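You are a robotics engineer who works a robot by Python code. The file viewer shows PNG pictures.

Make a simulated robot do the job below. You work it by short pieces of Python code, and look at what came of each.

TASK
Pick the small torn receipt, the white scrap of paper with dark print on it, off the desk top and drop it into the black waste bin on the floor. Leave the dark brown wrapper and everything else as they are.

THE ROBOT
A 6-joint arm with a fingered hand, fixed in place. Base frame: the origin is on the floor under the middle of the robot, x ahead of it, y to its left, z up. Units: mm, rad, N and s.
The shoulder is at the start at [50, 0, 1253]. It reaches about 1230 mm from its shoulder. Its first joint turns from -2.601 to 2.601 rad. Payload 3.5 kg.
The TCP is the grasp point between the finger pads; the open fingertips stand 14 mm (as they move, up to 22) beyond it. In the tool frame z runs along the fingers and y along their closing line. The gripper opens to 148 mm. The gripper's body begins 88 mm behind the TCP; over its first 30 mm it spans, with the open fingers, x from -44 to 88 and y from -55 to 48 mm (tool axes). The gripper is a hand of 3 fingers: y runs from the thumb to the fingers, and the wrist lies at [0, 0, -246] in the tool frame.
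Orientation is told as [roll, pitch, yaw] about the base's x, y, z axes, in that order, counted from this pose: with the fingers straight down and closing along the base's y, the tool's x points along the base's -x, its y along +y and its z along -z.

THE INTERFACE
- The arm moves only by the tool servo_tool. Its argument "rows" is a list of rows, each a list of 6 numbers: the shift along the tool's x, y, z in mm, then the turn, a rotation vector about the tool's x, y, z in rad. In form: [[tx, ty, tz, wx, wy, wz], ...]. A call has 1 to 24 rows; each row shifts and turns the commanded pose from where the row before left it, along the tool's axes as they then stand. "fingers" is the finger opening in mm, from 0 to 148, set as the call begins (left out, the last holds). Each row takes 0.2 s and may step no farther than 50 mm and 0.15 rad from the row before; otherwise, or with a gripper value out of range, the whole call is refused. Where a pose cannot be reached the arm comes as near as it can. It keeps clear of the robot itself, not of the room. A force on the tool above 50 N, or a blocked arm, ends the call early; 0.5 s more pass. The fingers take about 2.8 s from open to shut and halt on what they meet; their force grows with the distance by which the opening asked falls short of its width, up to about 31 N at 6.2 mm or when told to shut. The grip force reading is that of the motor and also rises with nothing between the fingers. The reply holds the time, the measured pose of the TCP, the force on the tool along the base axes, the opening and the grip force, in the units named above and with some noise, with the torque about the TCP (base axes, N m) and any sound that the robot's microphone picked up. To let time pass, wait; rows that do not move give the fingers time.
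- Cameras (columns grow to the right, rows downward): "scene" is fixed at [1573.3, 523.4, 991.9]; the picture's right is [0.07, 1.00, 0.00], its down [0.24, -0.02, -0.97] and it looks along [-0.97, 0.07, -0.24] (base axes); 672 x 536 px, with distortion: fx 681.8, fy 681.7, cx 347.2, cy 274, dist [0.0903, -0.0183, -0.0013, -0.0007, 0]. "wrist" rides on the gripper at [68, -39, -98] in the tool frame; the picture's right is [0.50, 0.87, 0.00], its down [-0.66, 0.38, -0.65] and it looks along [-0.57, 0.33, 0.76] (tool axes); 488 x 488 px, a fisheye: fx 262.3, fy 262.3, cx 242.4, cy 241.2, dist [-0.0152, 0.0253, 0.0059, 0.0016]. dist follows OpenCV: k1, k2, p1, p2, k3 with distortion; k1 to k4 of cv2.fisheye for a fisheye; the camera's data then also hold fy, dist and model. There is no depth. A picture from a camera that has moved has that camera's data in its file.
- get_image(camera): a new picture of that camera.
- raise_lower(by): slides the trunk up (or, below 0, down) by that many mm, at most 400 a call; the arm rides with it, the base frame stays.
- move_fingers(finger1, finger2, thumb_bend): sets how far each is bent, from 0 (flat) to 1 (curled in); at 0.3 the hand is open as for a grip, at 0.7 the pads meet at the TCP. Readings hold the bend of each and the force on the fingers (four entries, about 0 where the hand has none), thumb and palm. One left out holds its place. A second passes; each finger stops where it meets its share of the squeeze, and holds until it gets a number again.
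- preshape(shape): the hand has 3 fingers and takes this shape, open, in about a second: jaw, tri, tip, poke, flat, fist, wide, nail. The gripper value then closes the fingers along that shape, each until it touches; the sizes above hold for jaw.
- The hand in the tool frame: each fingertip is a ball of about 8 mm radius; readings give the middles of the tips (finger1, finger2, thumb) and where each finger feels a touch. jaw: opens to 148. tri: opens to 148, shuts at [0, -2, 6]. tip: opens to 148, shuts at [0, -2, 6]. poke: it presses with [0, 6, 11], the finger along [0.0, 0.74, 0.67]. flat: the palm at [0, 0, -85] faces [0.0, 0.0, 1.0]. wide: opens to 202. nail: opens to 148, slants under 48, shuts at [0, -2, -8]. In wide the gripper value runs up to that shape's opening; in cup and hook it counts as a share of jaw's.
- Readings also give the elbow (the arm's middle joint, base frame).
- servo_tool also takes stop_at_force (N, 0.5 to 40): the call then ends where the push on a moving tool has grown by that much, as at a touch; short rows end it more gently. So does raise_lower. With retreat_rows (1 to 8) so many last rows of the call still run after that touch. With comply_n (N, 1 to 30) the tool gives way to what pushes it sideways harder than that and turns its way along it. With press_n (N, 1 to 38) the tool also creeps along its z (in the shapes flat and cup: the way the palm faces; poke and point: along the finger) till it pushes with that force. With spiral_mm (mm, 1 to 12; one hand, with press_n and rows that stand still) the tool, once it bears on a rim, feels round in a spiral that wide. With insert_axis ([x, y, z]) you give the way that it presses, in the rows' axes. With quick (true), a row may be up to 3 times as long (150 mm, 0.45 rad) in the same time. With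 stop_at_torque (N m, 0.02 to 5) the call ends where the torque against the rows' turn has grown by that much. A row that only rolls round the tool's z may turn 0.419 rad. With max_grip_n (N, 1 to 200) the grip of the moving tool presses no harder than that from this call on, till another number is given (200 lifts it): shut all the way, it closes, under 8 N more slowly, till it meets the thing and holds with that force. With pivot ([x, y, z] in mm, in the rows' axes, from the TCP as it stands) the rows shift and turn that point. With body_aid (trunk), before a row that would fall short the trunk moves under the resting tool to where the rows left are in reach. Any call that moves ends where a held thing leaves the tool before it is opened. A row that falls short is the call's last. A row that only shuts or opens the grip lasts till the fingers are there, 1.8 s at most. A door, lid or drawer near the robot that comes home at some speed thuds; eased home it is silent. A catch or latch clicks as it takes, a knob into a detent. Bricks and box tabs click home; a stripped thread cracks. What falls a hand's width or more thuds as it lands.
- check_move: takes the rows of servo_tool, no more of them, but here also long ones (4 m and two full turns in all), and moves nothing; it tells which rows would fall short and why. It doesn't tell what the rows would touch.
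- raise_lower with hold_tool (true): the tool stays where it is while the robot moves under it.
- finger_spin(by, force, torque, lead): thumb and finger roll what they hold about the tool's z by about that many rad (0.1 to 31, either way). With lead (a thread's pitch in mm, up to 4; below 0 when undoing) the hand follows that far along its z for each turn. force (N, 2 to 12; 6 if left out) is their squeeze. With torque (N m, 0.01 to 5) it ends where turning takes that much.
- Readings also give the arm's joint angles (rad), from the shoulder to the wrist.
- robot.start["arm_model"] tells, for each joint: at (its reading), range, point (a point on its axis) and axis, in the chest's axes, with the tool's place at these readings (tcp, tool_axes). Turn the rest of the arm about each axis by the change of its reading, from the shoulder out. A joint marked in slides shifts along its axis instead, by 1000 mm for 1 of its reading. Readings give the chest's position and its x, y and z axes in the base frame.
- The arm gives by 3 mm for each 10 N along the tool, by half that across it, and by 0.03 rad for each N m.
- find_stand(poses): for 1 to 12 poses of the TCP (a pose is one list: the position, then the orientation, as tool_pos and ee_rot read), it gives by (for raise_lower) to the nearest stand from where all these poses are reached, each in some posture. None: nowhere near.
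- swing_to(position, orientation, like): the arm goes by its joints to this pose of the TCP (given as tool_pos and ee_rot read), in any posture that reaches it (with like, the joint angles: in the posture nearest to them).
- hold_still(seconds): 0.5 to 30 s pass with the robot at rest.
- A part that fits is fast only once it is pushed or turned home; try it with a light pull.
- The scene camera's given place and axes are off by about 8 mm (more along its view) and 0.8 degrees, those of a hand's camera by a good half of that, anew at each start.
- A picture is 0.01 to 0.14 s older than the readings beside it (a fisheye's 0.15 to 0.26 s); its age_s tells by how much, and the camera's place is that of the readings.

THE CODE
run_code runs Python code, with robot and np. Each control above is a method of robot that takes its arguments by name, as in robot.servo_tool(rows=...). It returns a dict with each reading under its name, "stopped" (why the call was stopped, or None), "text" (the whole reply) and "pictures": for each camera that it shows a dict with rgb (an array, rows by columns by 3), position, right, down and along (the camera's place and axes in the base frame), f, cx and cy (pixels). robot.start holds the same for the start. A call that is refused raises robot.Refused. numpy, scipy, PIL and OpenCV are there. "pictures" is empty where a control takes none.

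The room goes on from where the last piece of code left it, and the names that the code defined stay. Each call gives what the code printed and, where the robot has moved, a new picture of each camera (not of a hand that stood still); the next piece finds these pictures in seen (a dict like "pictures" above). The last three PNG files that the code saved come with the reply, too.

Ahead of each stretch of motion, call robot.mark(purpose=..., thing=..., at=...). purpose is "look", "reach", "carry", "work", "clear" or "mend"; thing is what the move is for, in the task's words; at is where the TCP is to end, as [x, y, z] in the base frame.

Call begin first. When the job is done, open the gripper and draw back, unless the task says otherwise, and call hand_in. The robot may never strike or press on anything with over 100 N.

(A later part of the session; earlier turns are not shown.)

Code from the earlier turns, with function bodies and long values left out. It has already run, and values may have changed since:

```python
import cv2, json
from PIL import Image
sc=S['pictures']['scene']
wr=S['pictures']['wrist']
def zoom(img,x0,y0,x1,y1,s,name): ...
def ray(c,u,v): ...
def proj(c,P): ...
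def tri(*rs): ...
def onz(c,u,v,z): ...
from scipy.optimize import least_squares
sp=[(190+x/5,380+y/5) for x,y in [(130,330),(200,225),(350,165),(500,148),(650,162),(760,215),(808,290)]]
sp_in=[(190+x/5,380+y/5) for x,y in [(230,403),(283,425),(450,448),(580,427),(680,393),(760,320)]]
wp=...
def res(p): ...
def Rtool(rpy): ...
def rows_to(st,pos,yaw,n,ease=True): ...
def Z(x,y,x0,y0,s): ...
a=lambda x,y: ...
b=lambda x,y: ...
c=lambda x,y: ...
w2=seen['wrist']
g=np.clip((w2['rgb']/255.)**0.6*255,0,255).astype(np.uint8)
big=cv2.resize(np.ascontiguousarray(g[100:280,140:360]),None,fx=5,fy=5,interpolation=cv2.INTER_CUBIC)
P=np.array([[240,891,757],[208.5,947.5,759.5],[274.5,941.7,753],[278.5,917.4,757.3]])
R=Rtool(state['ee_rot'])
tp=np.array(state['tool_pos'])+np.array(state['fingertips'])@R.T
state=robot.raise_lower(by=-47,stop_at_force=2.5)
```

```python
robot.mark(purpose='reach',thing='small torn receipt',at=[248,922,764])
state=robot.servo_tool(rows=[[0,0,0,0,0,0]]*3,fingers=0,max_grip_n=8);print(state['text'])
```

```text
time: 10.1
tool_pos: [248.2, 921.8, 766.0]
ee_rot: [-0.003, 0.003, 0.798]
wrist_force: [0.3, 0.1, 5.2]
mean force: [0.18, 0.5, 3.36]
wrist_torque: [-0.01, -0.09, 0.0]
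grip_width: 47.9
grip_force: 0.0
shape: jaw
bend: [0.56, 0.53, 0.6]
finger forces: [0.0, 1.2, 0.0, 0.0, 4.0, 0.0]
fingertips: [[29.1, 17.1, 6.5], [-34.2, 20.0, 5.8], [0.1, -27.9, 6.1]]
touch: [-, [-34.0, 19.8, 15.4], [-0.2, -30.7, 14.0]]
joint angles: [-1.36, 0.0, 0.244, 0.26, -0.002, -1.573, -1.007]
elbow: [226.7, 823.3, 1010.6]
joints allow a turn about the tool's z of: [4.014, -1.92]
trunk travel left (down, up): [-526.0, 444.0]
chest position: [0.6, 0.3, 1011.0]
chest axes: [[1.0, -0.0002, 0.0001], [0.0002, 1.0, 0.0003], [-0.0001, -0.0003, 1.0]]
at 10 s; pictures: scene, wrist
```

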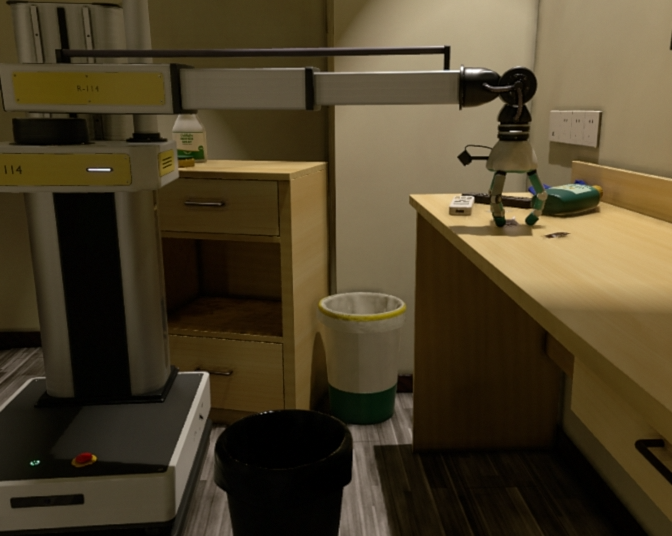

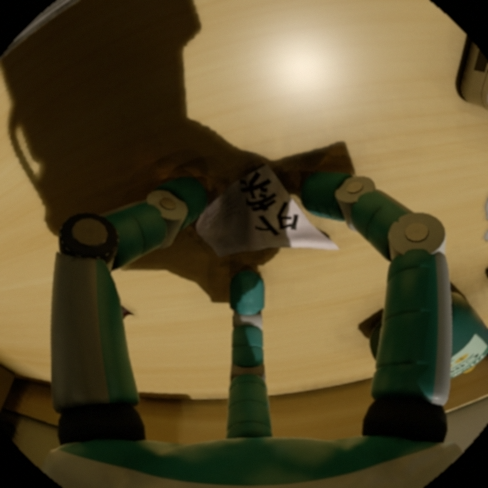

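```python
state=robot.hold_still(seconds=1.0);print(state['text'])
w=robot.get_image(camera='wrist')['pictures']['wrist']
g=np.clip((w['rgb']/255.)**0.6*255,0,255).astype(np.uint8)
zoom(g,140,130,360,310,5,'a.png')
```

```text
time: 13.3
tool_pos: [248.2, 924.0, 765.6]
ee_rot: [0.011, -0.009, 0.796]
wrist_force: [1.5, 6.7, 24.5]
mean force: [2.29, 2.94, 20.8]
wrist_torque: [0.41, -0.08, -0.02]
grip_width: 0.0
grip_force: 1.3
shape: jaw
bend: [0.66, 0.66, 0.7]
finger forces: [0.6, 21.6, 0.0, 0.0, 1.5, 0.0]
fingertips: [[12.3, 7.7, 7.1], [-13.0, 5.7, 7.3], [0.0, -4.5, 7.4]]
touch: [[12.9, 1.9, 16.5], [-10.9, 8.2, 16.9], [4.3, -5.7, 15.7]]
joint angles: [-1.36, 0.0, 0.243, 0.26, 0.002, -1.559, -1.007]
elbow: [227.9, 823.4, 1012.8]
trunk travel left (down, up): [-526.0, 444.0]
chest position: [-0.2, -1.2, 1009.4]
chest axes: [[1.0, 0.0002, 0.0004], [-0.0002, 1.0, 0.0016], [-0.0004, -0.0016, 1.0]]
at 13 s; pictures: scene, wrist, a.png
```

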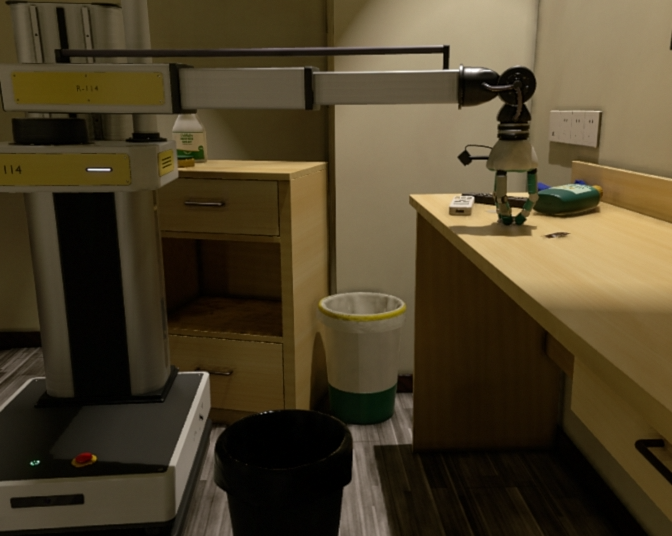

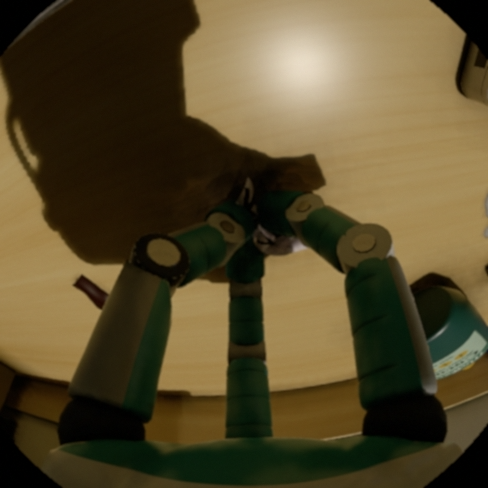

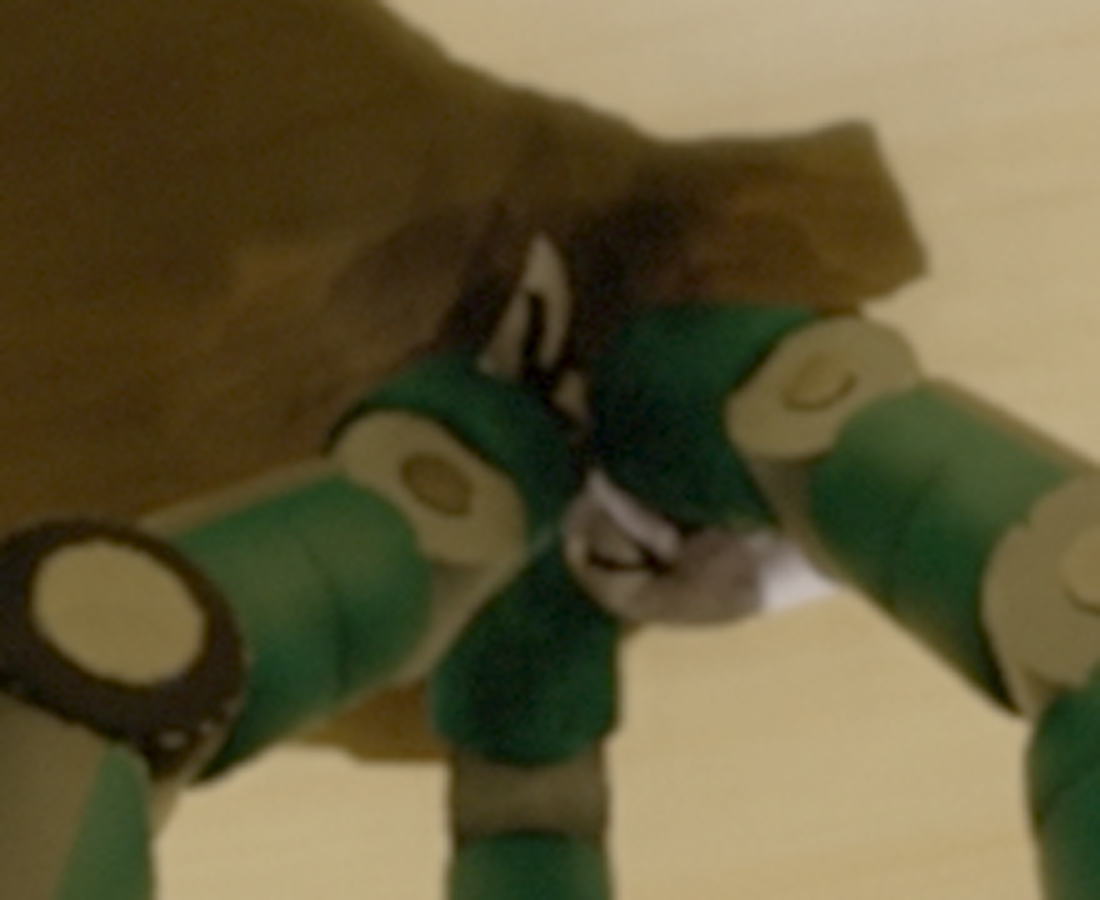

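```python
robot.mark(purpose='carry',thing='small torn receipt',at=[248,922,825])
state=robot.raise_lower(by=60);print(state['text'])
w=robot.get_image(camera='wrist')['pictures']['wrist']
g=np.clip((w['rgb']/255.)**0.6*255,0,255).astype(np.uint8)
zoom(g,140,130,360,310,5,'a.png')
s=robot.get_image(camera='scene')['pictures']['scene']
zoom(s['rgb'],450,150,600,260,7,'b.png')
```

```text
time: 14.5
tool_pos: [246.4, 923.3, 825.3]
ee_rot: [0.0, 0.004, 0.797]
wrist_force: [0.4, 1.0, 0.5]
wrist_torque: [0.01, 0.01, 0.02]
grip_width: 0.0
grip_force: 7.6
shape: jaw
bend: [0.67, 0.67, 0.7]
finger forces: [0.1, 0.0, 0.0, 0.1, 0.1, 0.0]
fingertips: [[11.0, 6.7, 6.9], [-10.4, 6.1, 6.1], [-0.1, -2.8, 6.8]]
joint angles: [-1.36, 0.0, 0.244, 0.26, 0.002, -1.573, -1.007]
elbow: [226.2, 824.3, 1072.3]
trunk travel left (down, up): [-586.0, 384.0]
chest position: [0.1, 0.2, 1069.8]
chest axes: [[1.0, 0.0, 0.0], [0.0, 1.0, -0.0003], [0.0, 0.0003, 1.0]]
at 15 s; pictures: scene, wrist, a.png, b.png
```

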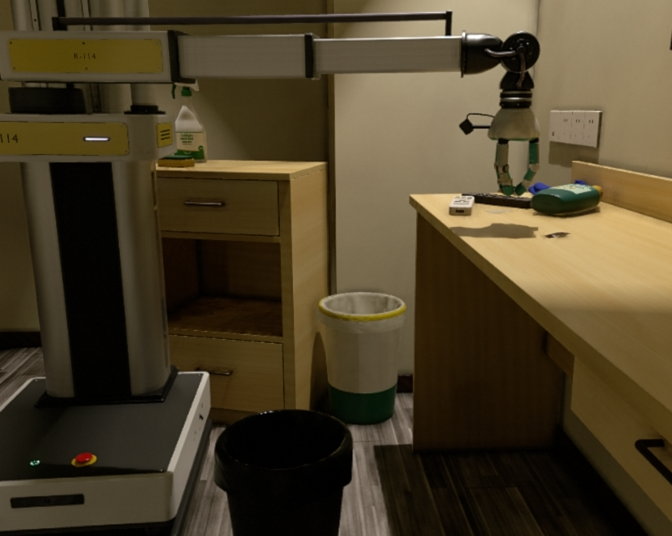

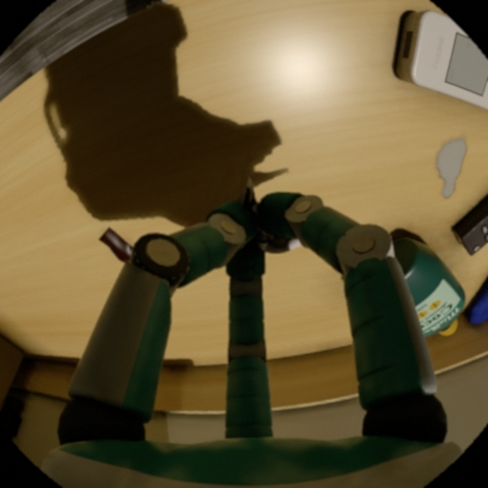

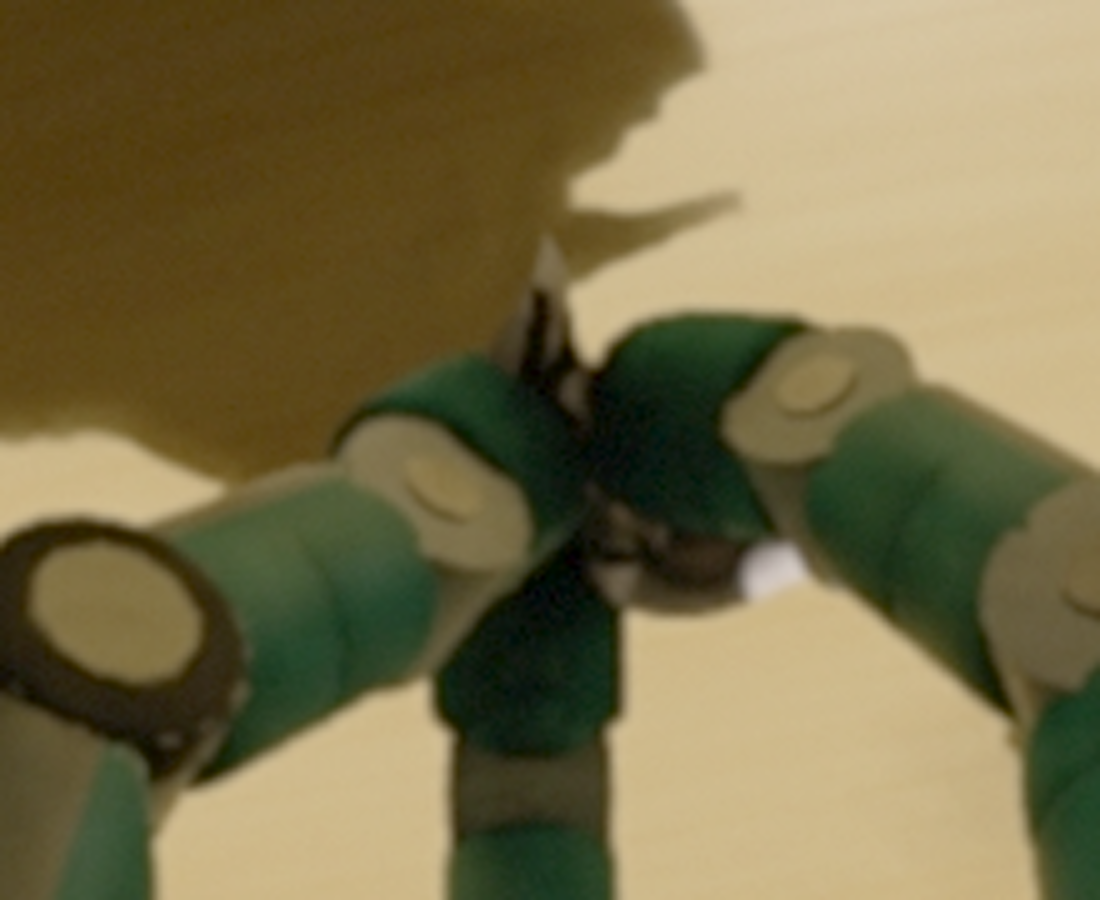

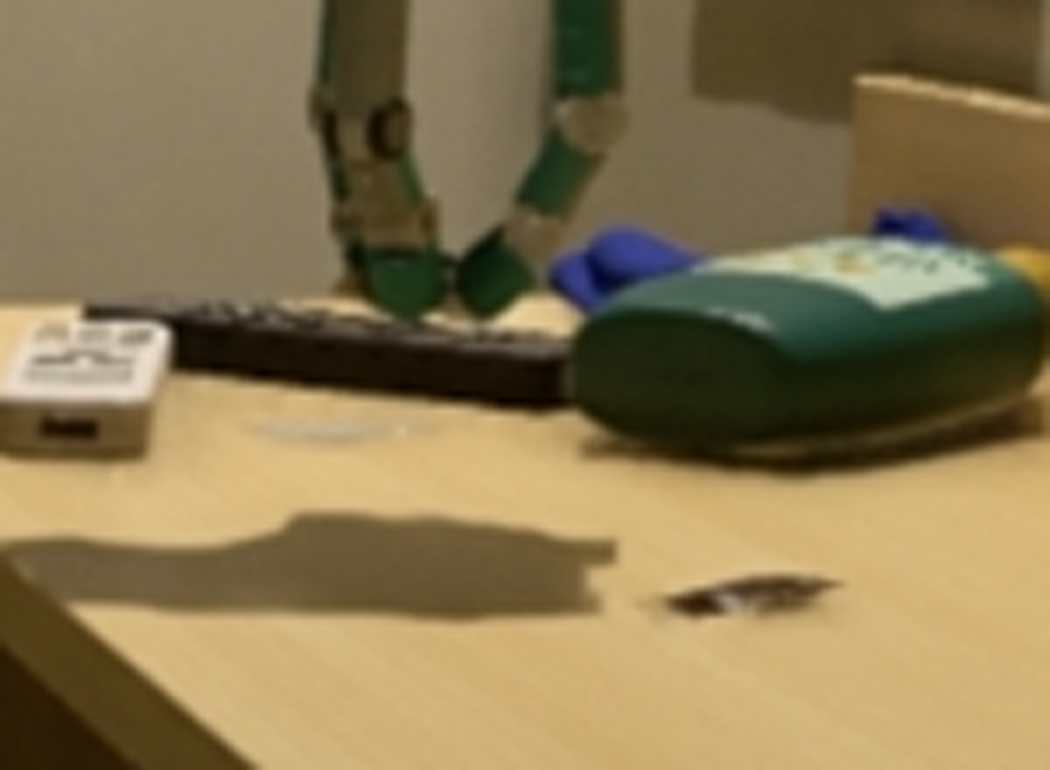

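```python
def res(p):
    x,y,z,r=p
    o=[np.hypot(*(onz(sc,u-5,v+2,z)[:2]-[x,y]))-r for u,v in sp]
    o+=[np.hypot(*(onz(sc,u-5,v+2,z)[:2]-[x,y]))-(r-10) for u,v in sp_in]
    o+=[np.hypot(*(onz(wr,u,v,z)[:2]-[x,y]))-r for u,v in wp]
    return o
f=least_squares(res,[350,480,350,130]);print(f.x,np.array(res(f.x)))
bx,by=f.x[:2]
assert abs(bx-237)<25 and abs(by-477)<25
rows=rows_to(state,[bx,by,state['tool_pos'][2]],0.8,14)
ck=robot.check_move(rows=rows)['text'];print(ck)
if 'every row is in reach' in ck:
    robot.mark(purpose='carry',thing='small torn receipt',at=[float(bx),float(by),825])
    state=robot.servo_tool(rows=rows);print(state['text'])
```

```text
[237.5 471.2 292.8 139.5] [ 2.5 -0.8 -4.  -4.8 -0.6 -0.6  3.9 -2.  -2.2 -0.9 -4.  -2.4 -3.   0.1
  3.   0.1  1.4  2.6 -1.9  4.7  4.5 -3.   1.3  5.1  0.9]
every row is in reach
fingertips at the last pose, as now bent (base frame): [[225.0, 467.0, 817.0], [241.0, 482.0, 817.0], [240.0, 468.0, 817.0]]
time: 17.7
tool_pos: [238.5, 469.1, 825.0]
ee_rot: [0.002, 0.002, 0.797]
wrist_force: [0.0, 0.3, 0.3]
wrist_torque: [0.0, 0.06, 0.01]
grip_width: 0.0
grip_force: 8.2
shape: jaw
bend: [0.67, 0.67, 0.7]
finger forces: [0.0, 0.0, 0.0, 0.0, 0.0, 0.1]
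fingertips: [[11.0, 6.7, 6.9], [-12.1, 5.6, 7.0], [-0.1, -2.8, 6.8]]
joint angles: [-1.189, 0.0, 0.026, 0.04, 0.003, -1.573, -1.178]
elbow: [203.4, 378.6, 1070.1]
joints allow a turn about the tool's z of: [4.189, -1.745]
trunk travel left (down, up): [-586.0, 384.0]
chest position: [0.3, -0.2, 1070.1]
chest axes: [[1.0, 0.0, 0.0], [0.0, 1.0, -0.0001], [0.0, 0.0001, 1.0]]
at 18 s; pictures: scene, wrist
```

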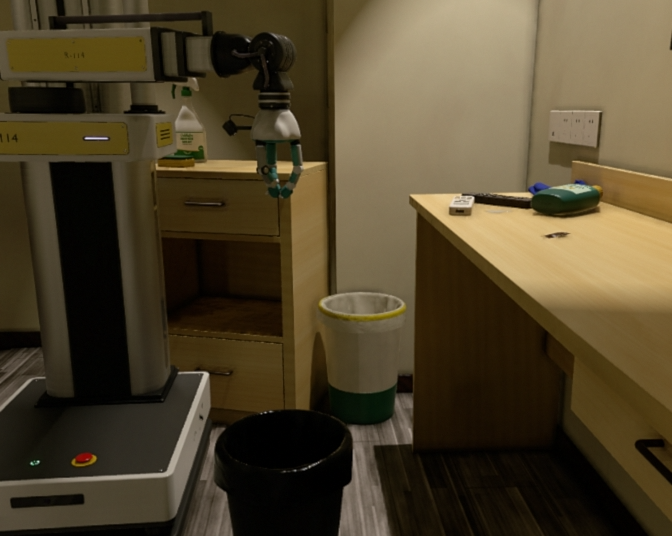

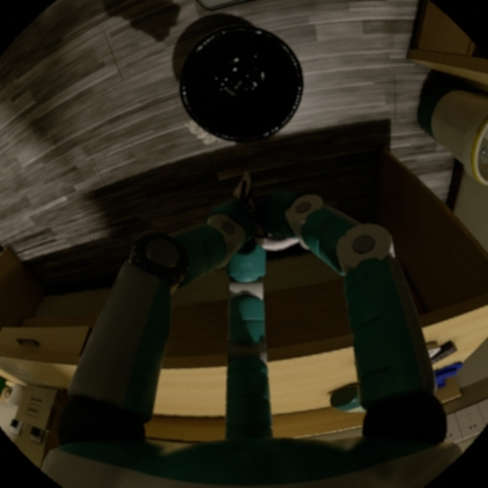

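```python
w3=seen['wrist']
g=np.clip((w3['rgb']/255.)**0.5*255,0,255).astype(np.uint8)
big=cv2.resize(np.ascontiguousarray(g[0:260,140:340]),None,fx=4,fy=4,interpolation=cv2.INTER_CUBIC)
th=np.linspace(0,2*np.pi,36)
C=np.stack([bx+139.5*np.cos(th),by+139.5*np.sin(th),293+0*th],1)
for u,v in proj(w3,np.vstack([C,[[238.5,469,293]]])): cv2.circle(big,(int((u-140+.5)*4),int((v+.5)*4)),3,(255,0,0),-1)
Image.fromarray(big).save('a.png')
print('cabinet foot',onz(sc,215-5,424+2,0),'cab corner tri',tri(ray(sc,412-5,450+2),ray(w3,383,152)))
print('base front corner',tri(ray(sc,168-5,475+2),ray(wr,103,51)), 'base rear', onz(sc,208-5,372+2,270))
```

```text
cabinet foot [-428.9  230.1    0. ] cab corner tri (array([-250.5,  837.6,   -9.8]), [11.9, 11.9])
base front corner (array([274.8, 229.6, 241.6]), [4.9, 4.9]) base rear [-195.9  252.1  270. ]
at 18 s; pictures: a.png
```

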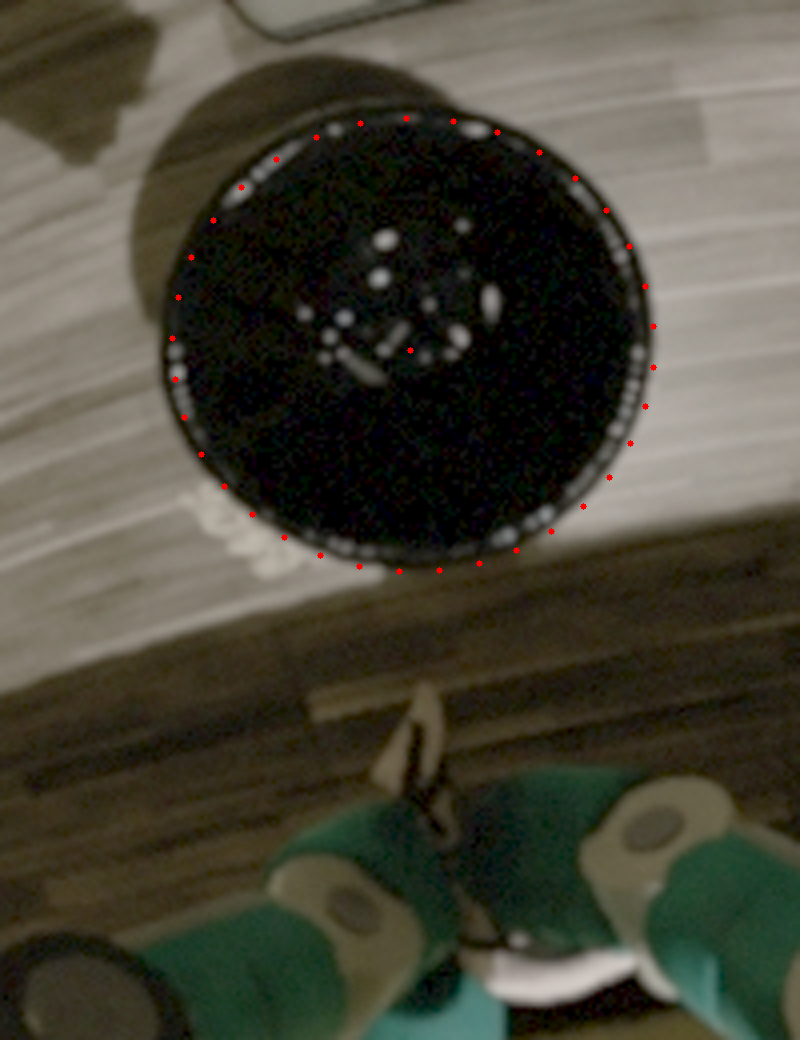

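```python
robot.mark(purpose='carry',thing='small torn receipt',at=[238,469,305])
state=robot.raise_lower(by=-400)
print(state['text'])
if not state['stopped']:
    state=robot.raise_lower(by=-120);print(state['text'])
```

```text
time: 22.6
tool_pos: [235.7, 471.0, 424.3]
ee_rot: [0.0, 0.004, 0.797]
wrist_force: [0.6, 0.1, -0.4]
wrist_torque: [-0.01, -0.01, -0.01]
grip_width: 0.0
grip_force: 8.0
shape: jaw
bend: [0.67, 0.67, 0.7]
finger forces: [0.0, 0.1, 0.1, 0.0, 0.0, 0.0]
fingertips: [[11.0, 6.7, 6.9], [-12.1, 5.6, 7.0], [-0.1, -2.8, 6.8]]
joint angles: [-1.19, 0.0, 0.026, 0.04, 0.002, -1.574, -1.176]
elbow: [198.0, 377.2, 669.7]
trunk travel left (down, up): [-186.0, 784.0]
chest position: [0.6, -0.1, 669.8]
chest axes: [[1.0, 0.0, 0.0], [0.0, 1.0, -0.0002], [0.0, 0.0002, 1.0]]
time: 24.5
tool_pos: [237.8, 469.8, 305.1]
ee_rot: [0.0, 0.004, 0.797]
wrist_force: [-0.3, -0.1, -0.2]
wrist_torque: [-0.02, 0.02, 0.0]
grip_width: 0.0
grip_force: 7.9
shape: jaw
bend: [0.67, 0.67, 0.7]
finger forces: [0.0, 0.1, 0.0, 0.0, 0.1, 0.0]
fingertips: [[11.0, 6.7, 6.9], [-12.1, 5.6, 7.0], [-0.1, -2.8, 6.8]]
joint angles: [-1.19, 0.0, 0.026, 0.04, 0.002, -1.574, -1.176]
elbow: [201.4, 375.0, 550.3]
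trunk travel left (down, up): [-66.0, 904.0]
chest position: [0.8, -0.4, 549.5]
chest axes: [[1.0, 0.0, 0.0], [0.0, 1.0, -0.0001], [0.0, 0.0001, 1.0]]
at 24 s; pictures: scene, wrist
```

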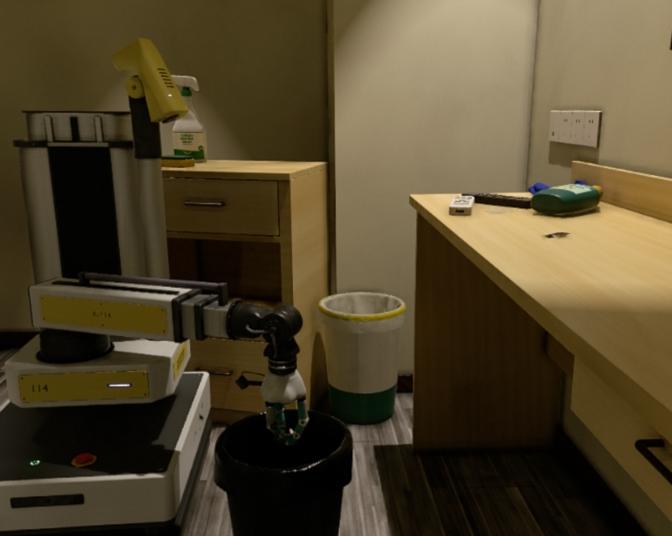

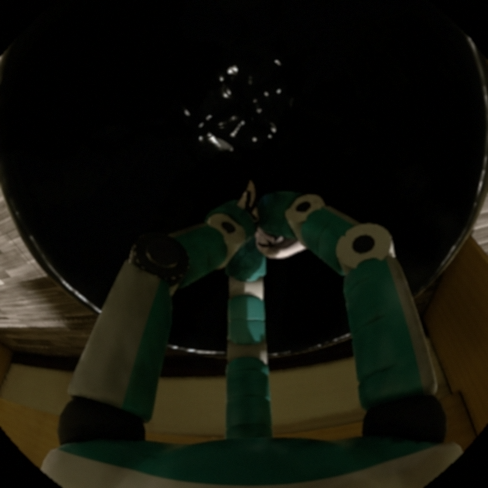

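```python
w4=seen['wrist']
robot.mark(purpose='clear',thing='small torn receipt',at=[238,470,305])
state=robot.servo_tool(rows=[[0,0,0,0,0,0]]*3,fingers=110);print(state['text'])
w5=robot.get_image(camera='wrist')['pictures']['wrist']
G=lambda im:np.clip((im/255.)**0.55*255,0,255).astype(np.uint8)
zoom(np.hstack([G(w4['rgb'])[20:330,120:380],G(w5['rgb'])[20:330,120:380]]),0,0,520,310,3,'a.png')
```

```text
time: 30.0
tool_pos: [237.8, 469.8, 305.2]
ee_rot: [0.0, 0.004, 0.797]
wrist_force: [0.1, 0.9, 0.0]
mean force: [0.04, 0.07, 0.09]
wrist_torque: [-0.01, 0.0, 0.01]
grip_width: 105.3
grip_force: 0.1
shape: jaw
bend: [0.41, 0.41, 0.42]
finger forces: [0.0, 0.0, 0.0, 0.0, 0.0, 0.1]
fingertips: [[54.5, 30.9, 6.5], [-53.8, 31.1, 5.8], [-0.9, -63.4, 6.3]]
joint angles: [-1.19, 0.0, 0.026, 0.04, 0.002, -1.574, -1.176]
elbow: [201.4, 375.0, 550.3]
joints allow a turn about the tool's z of: [4.189, -1.745]
trunk travel left (down, up): [-66.0, 904.0]
chest position: [0.8, -0.4, 549.5]
chest axes: [[1.0, 0.0, 0.0], [0.0, 1.0, -0.0001], [0.0, 0.0001, 1.0]]
at 30 s; pictures: scene, wrist, a.png
```

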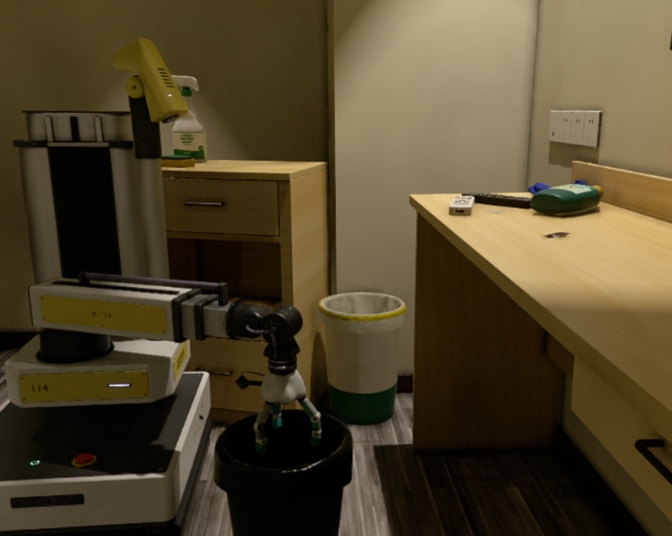

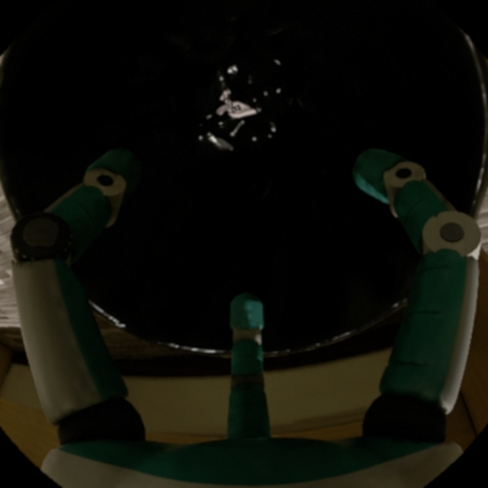

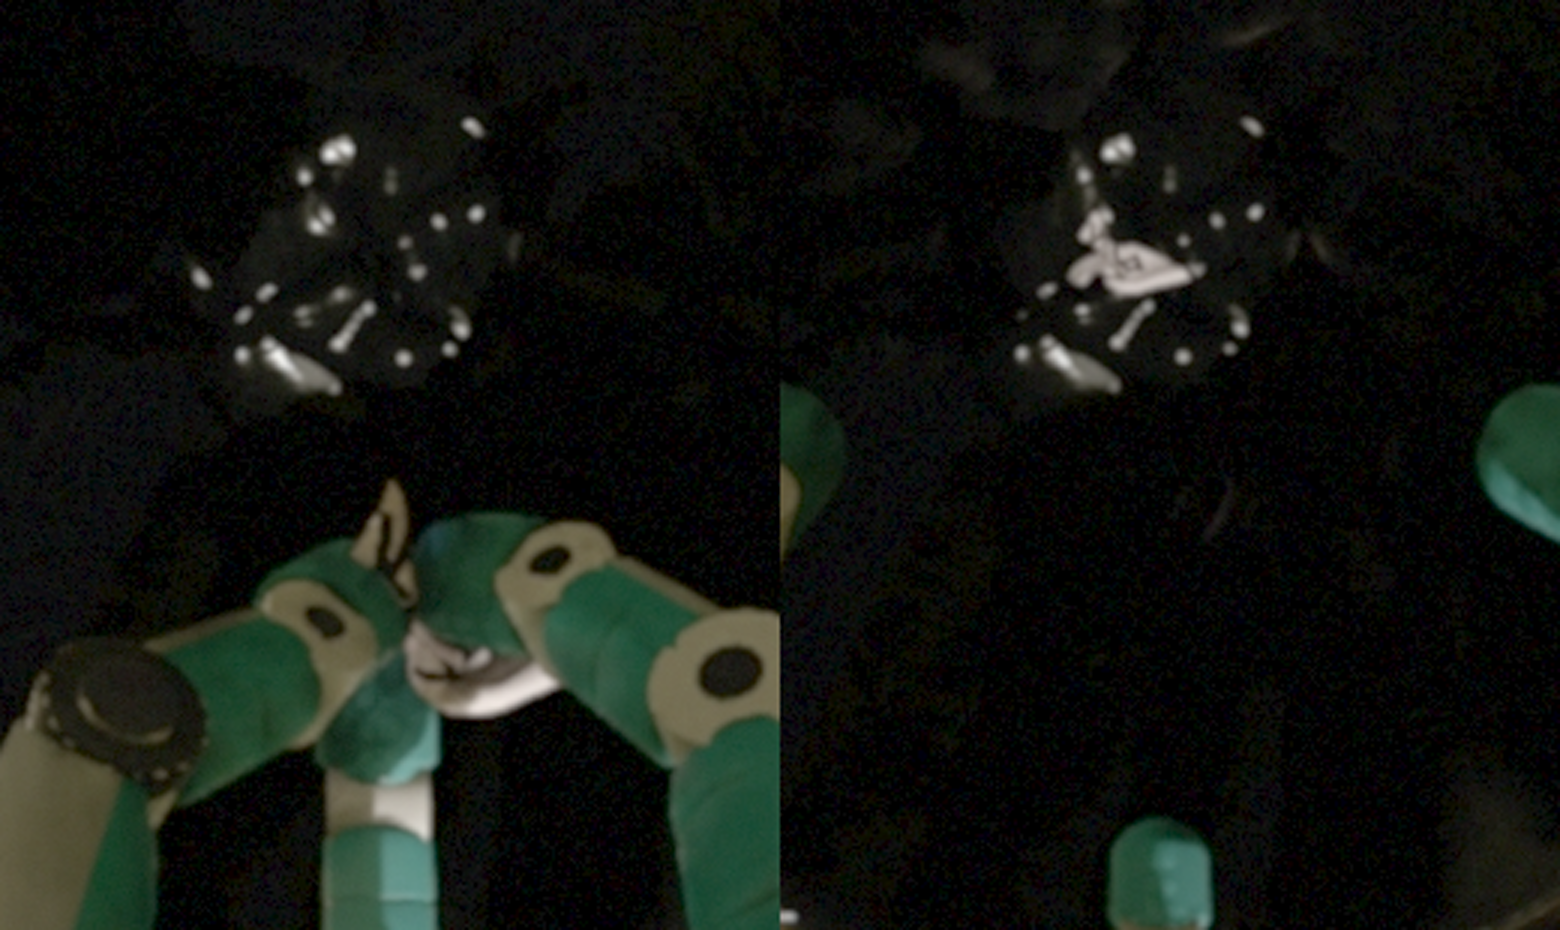

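```python
robot.mark(purpose='clear',thing='black waste bin',at=[238,470,555])
state=robot.raise_lower(by=250);print(state['text'])
s=robot.get_image(camera='scene')['pictures']['scene'];w=robot.get_image(camera='wrist')['pictures']['wrist']
zoom(np.vstack([sc['rgb'][170:260,430:630],s['rgb'][170:260,430:630]]),0,0,200,180,5,'a.png')
zoom(G(w['rgb']),140,0,350,220,4,'b.png')
```

```text
time: 33.2
tool_pos: [237.1, 469.0, 554.7]
ee_rot: [0.0, 0.004, 0.797]
wrist_force: [0.2, 1.1, -0.4]
wrist_torque: [0.01, 0.0, -0.03]
grip_width: 105.3
grip_force: 0.0
shape: jaw
bend: [0.41, 0.4, 0.42]
finger forces: [0.1, 0.1, 0.0, 0.0, 0.1, 0.0]
fingertips: [[54.5, 30.9, 6.5], [-53.8, 31.1, 5.8], [-0.9, -63.4, 6.3]]
joint angles: [-1.19, 0.0, 0.026, 0.04, 0.002, -1.574, -1.176]
elbow: [202.4, 376.3, 798.9]
trunk travel left (down, up): [-316.0, 654.0]
chest position: [-0.4, 0.3, 801.1]
chest axes: [[1.0, 0.0, 0.0], [0.0, 1.0, -0.0001], [0.0, 0.0001, 1.0]]
at 33 s; pictures: scene, wrist, a.png, b.png
```

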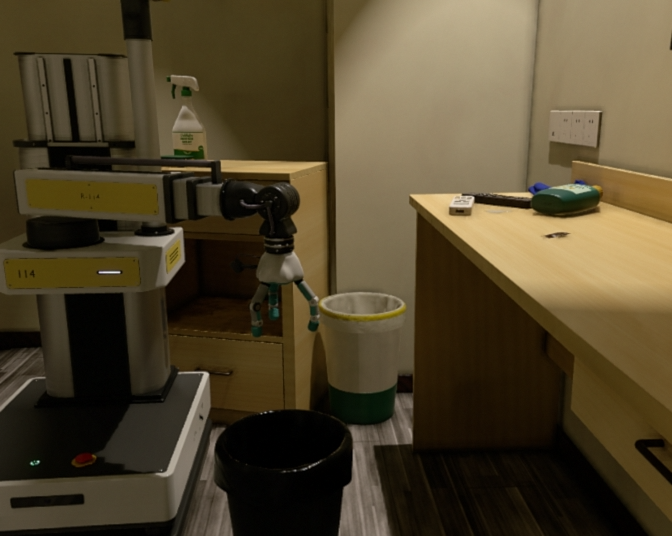

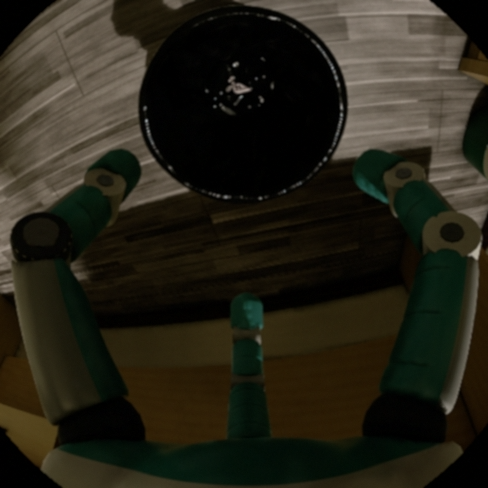

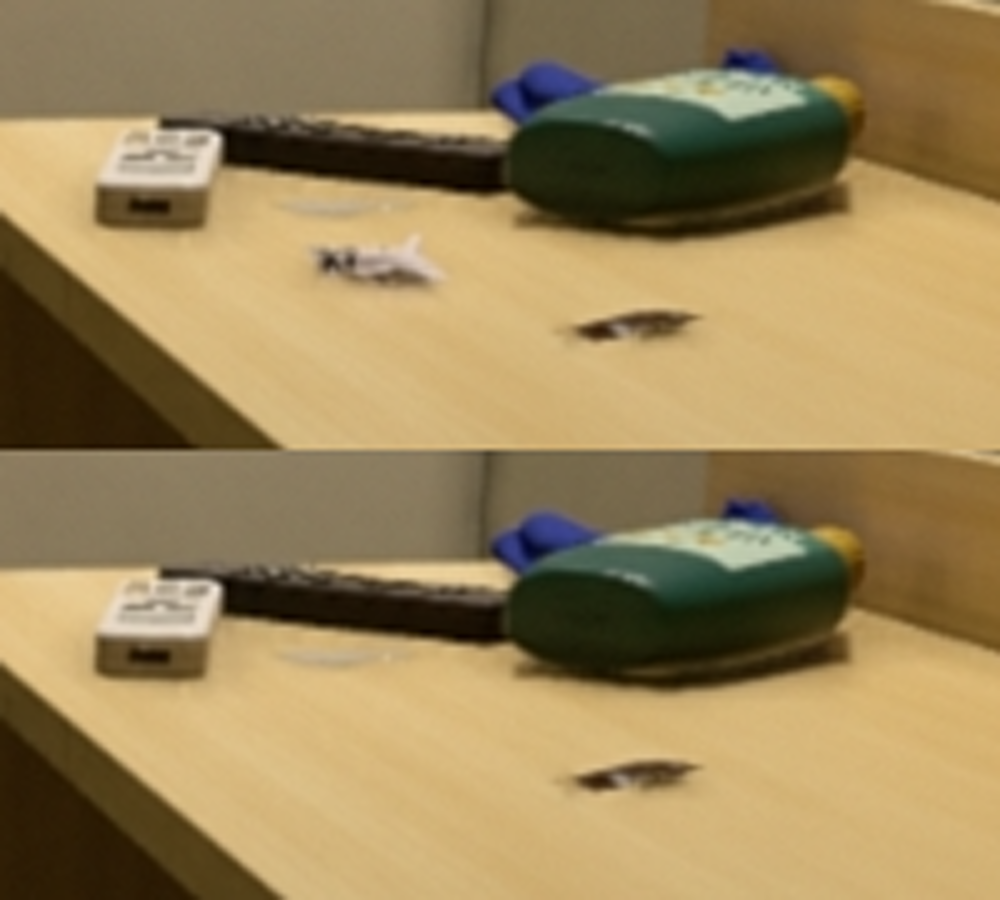

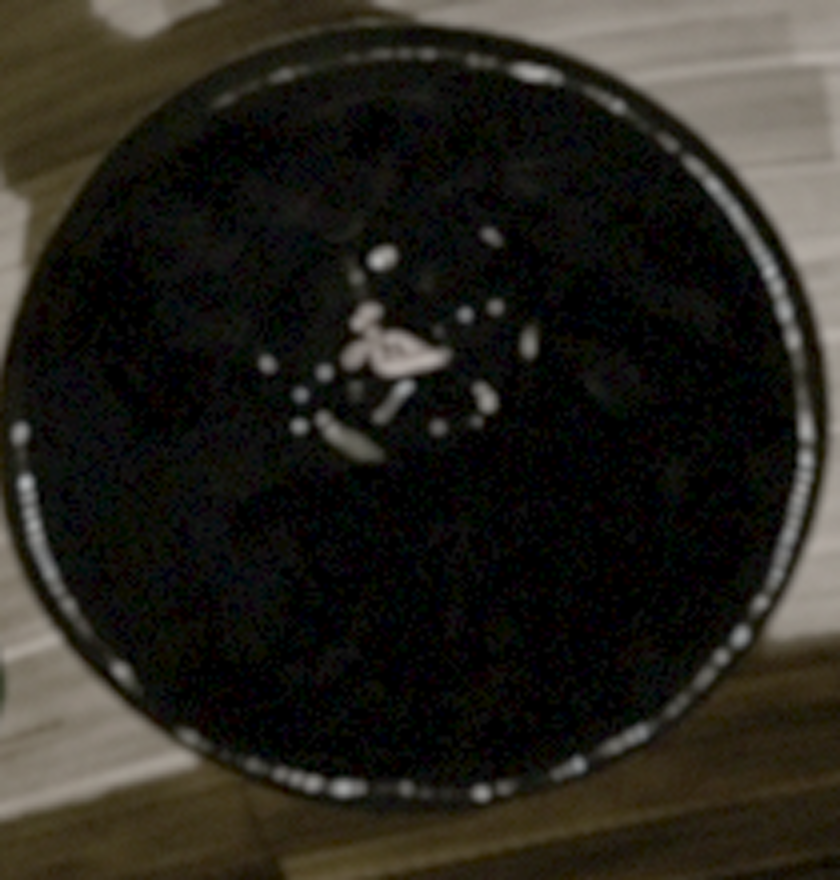

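Request:
hand_in()

```text
Handed in.
```

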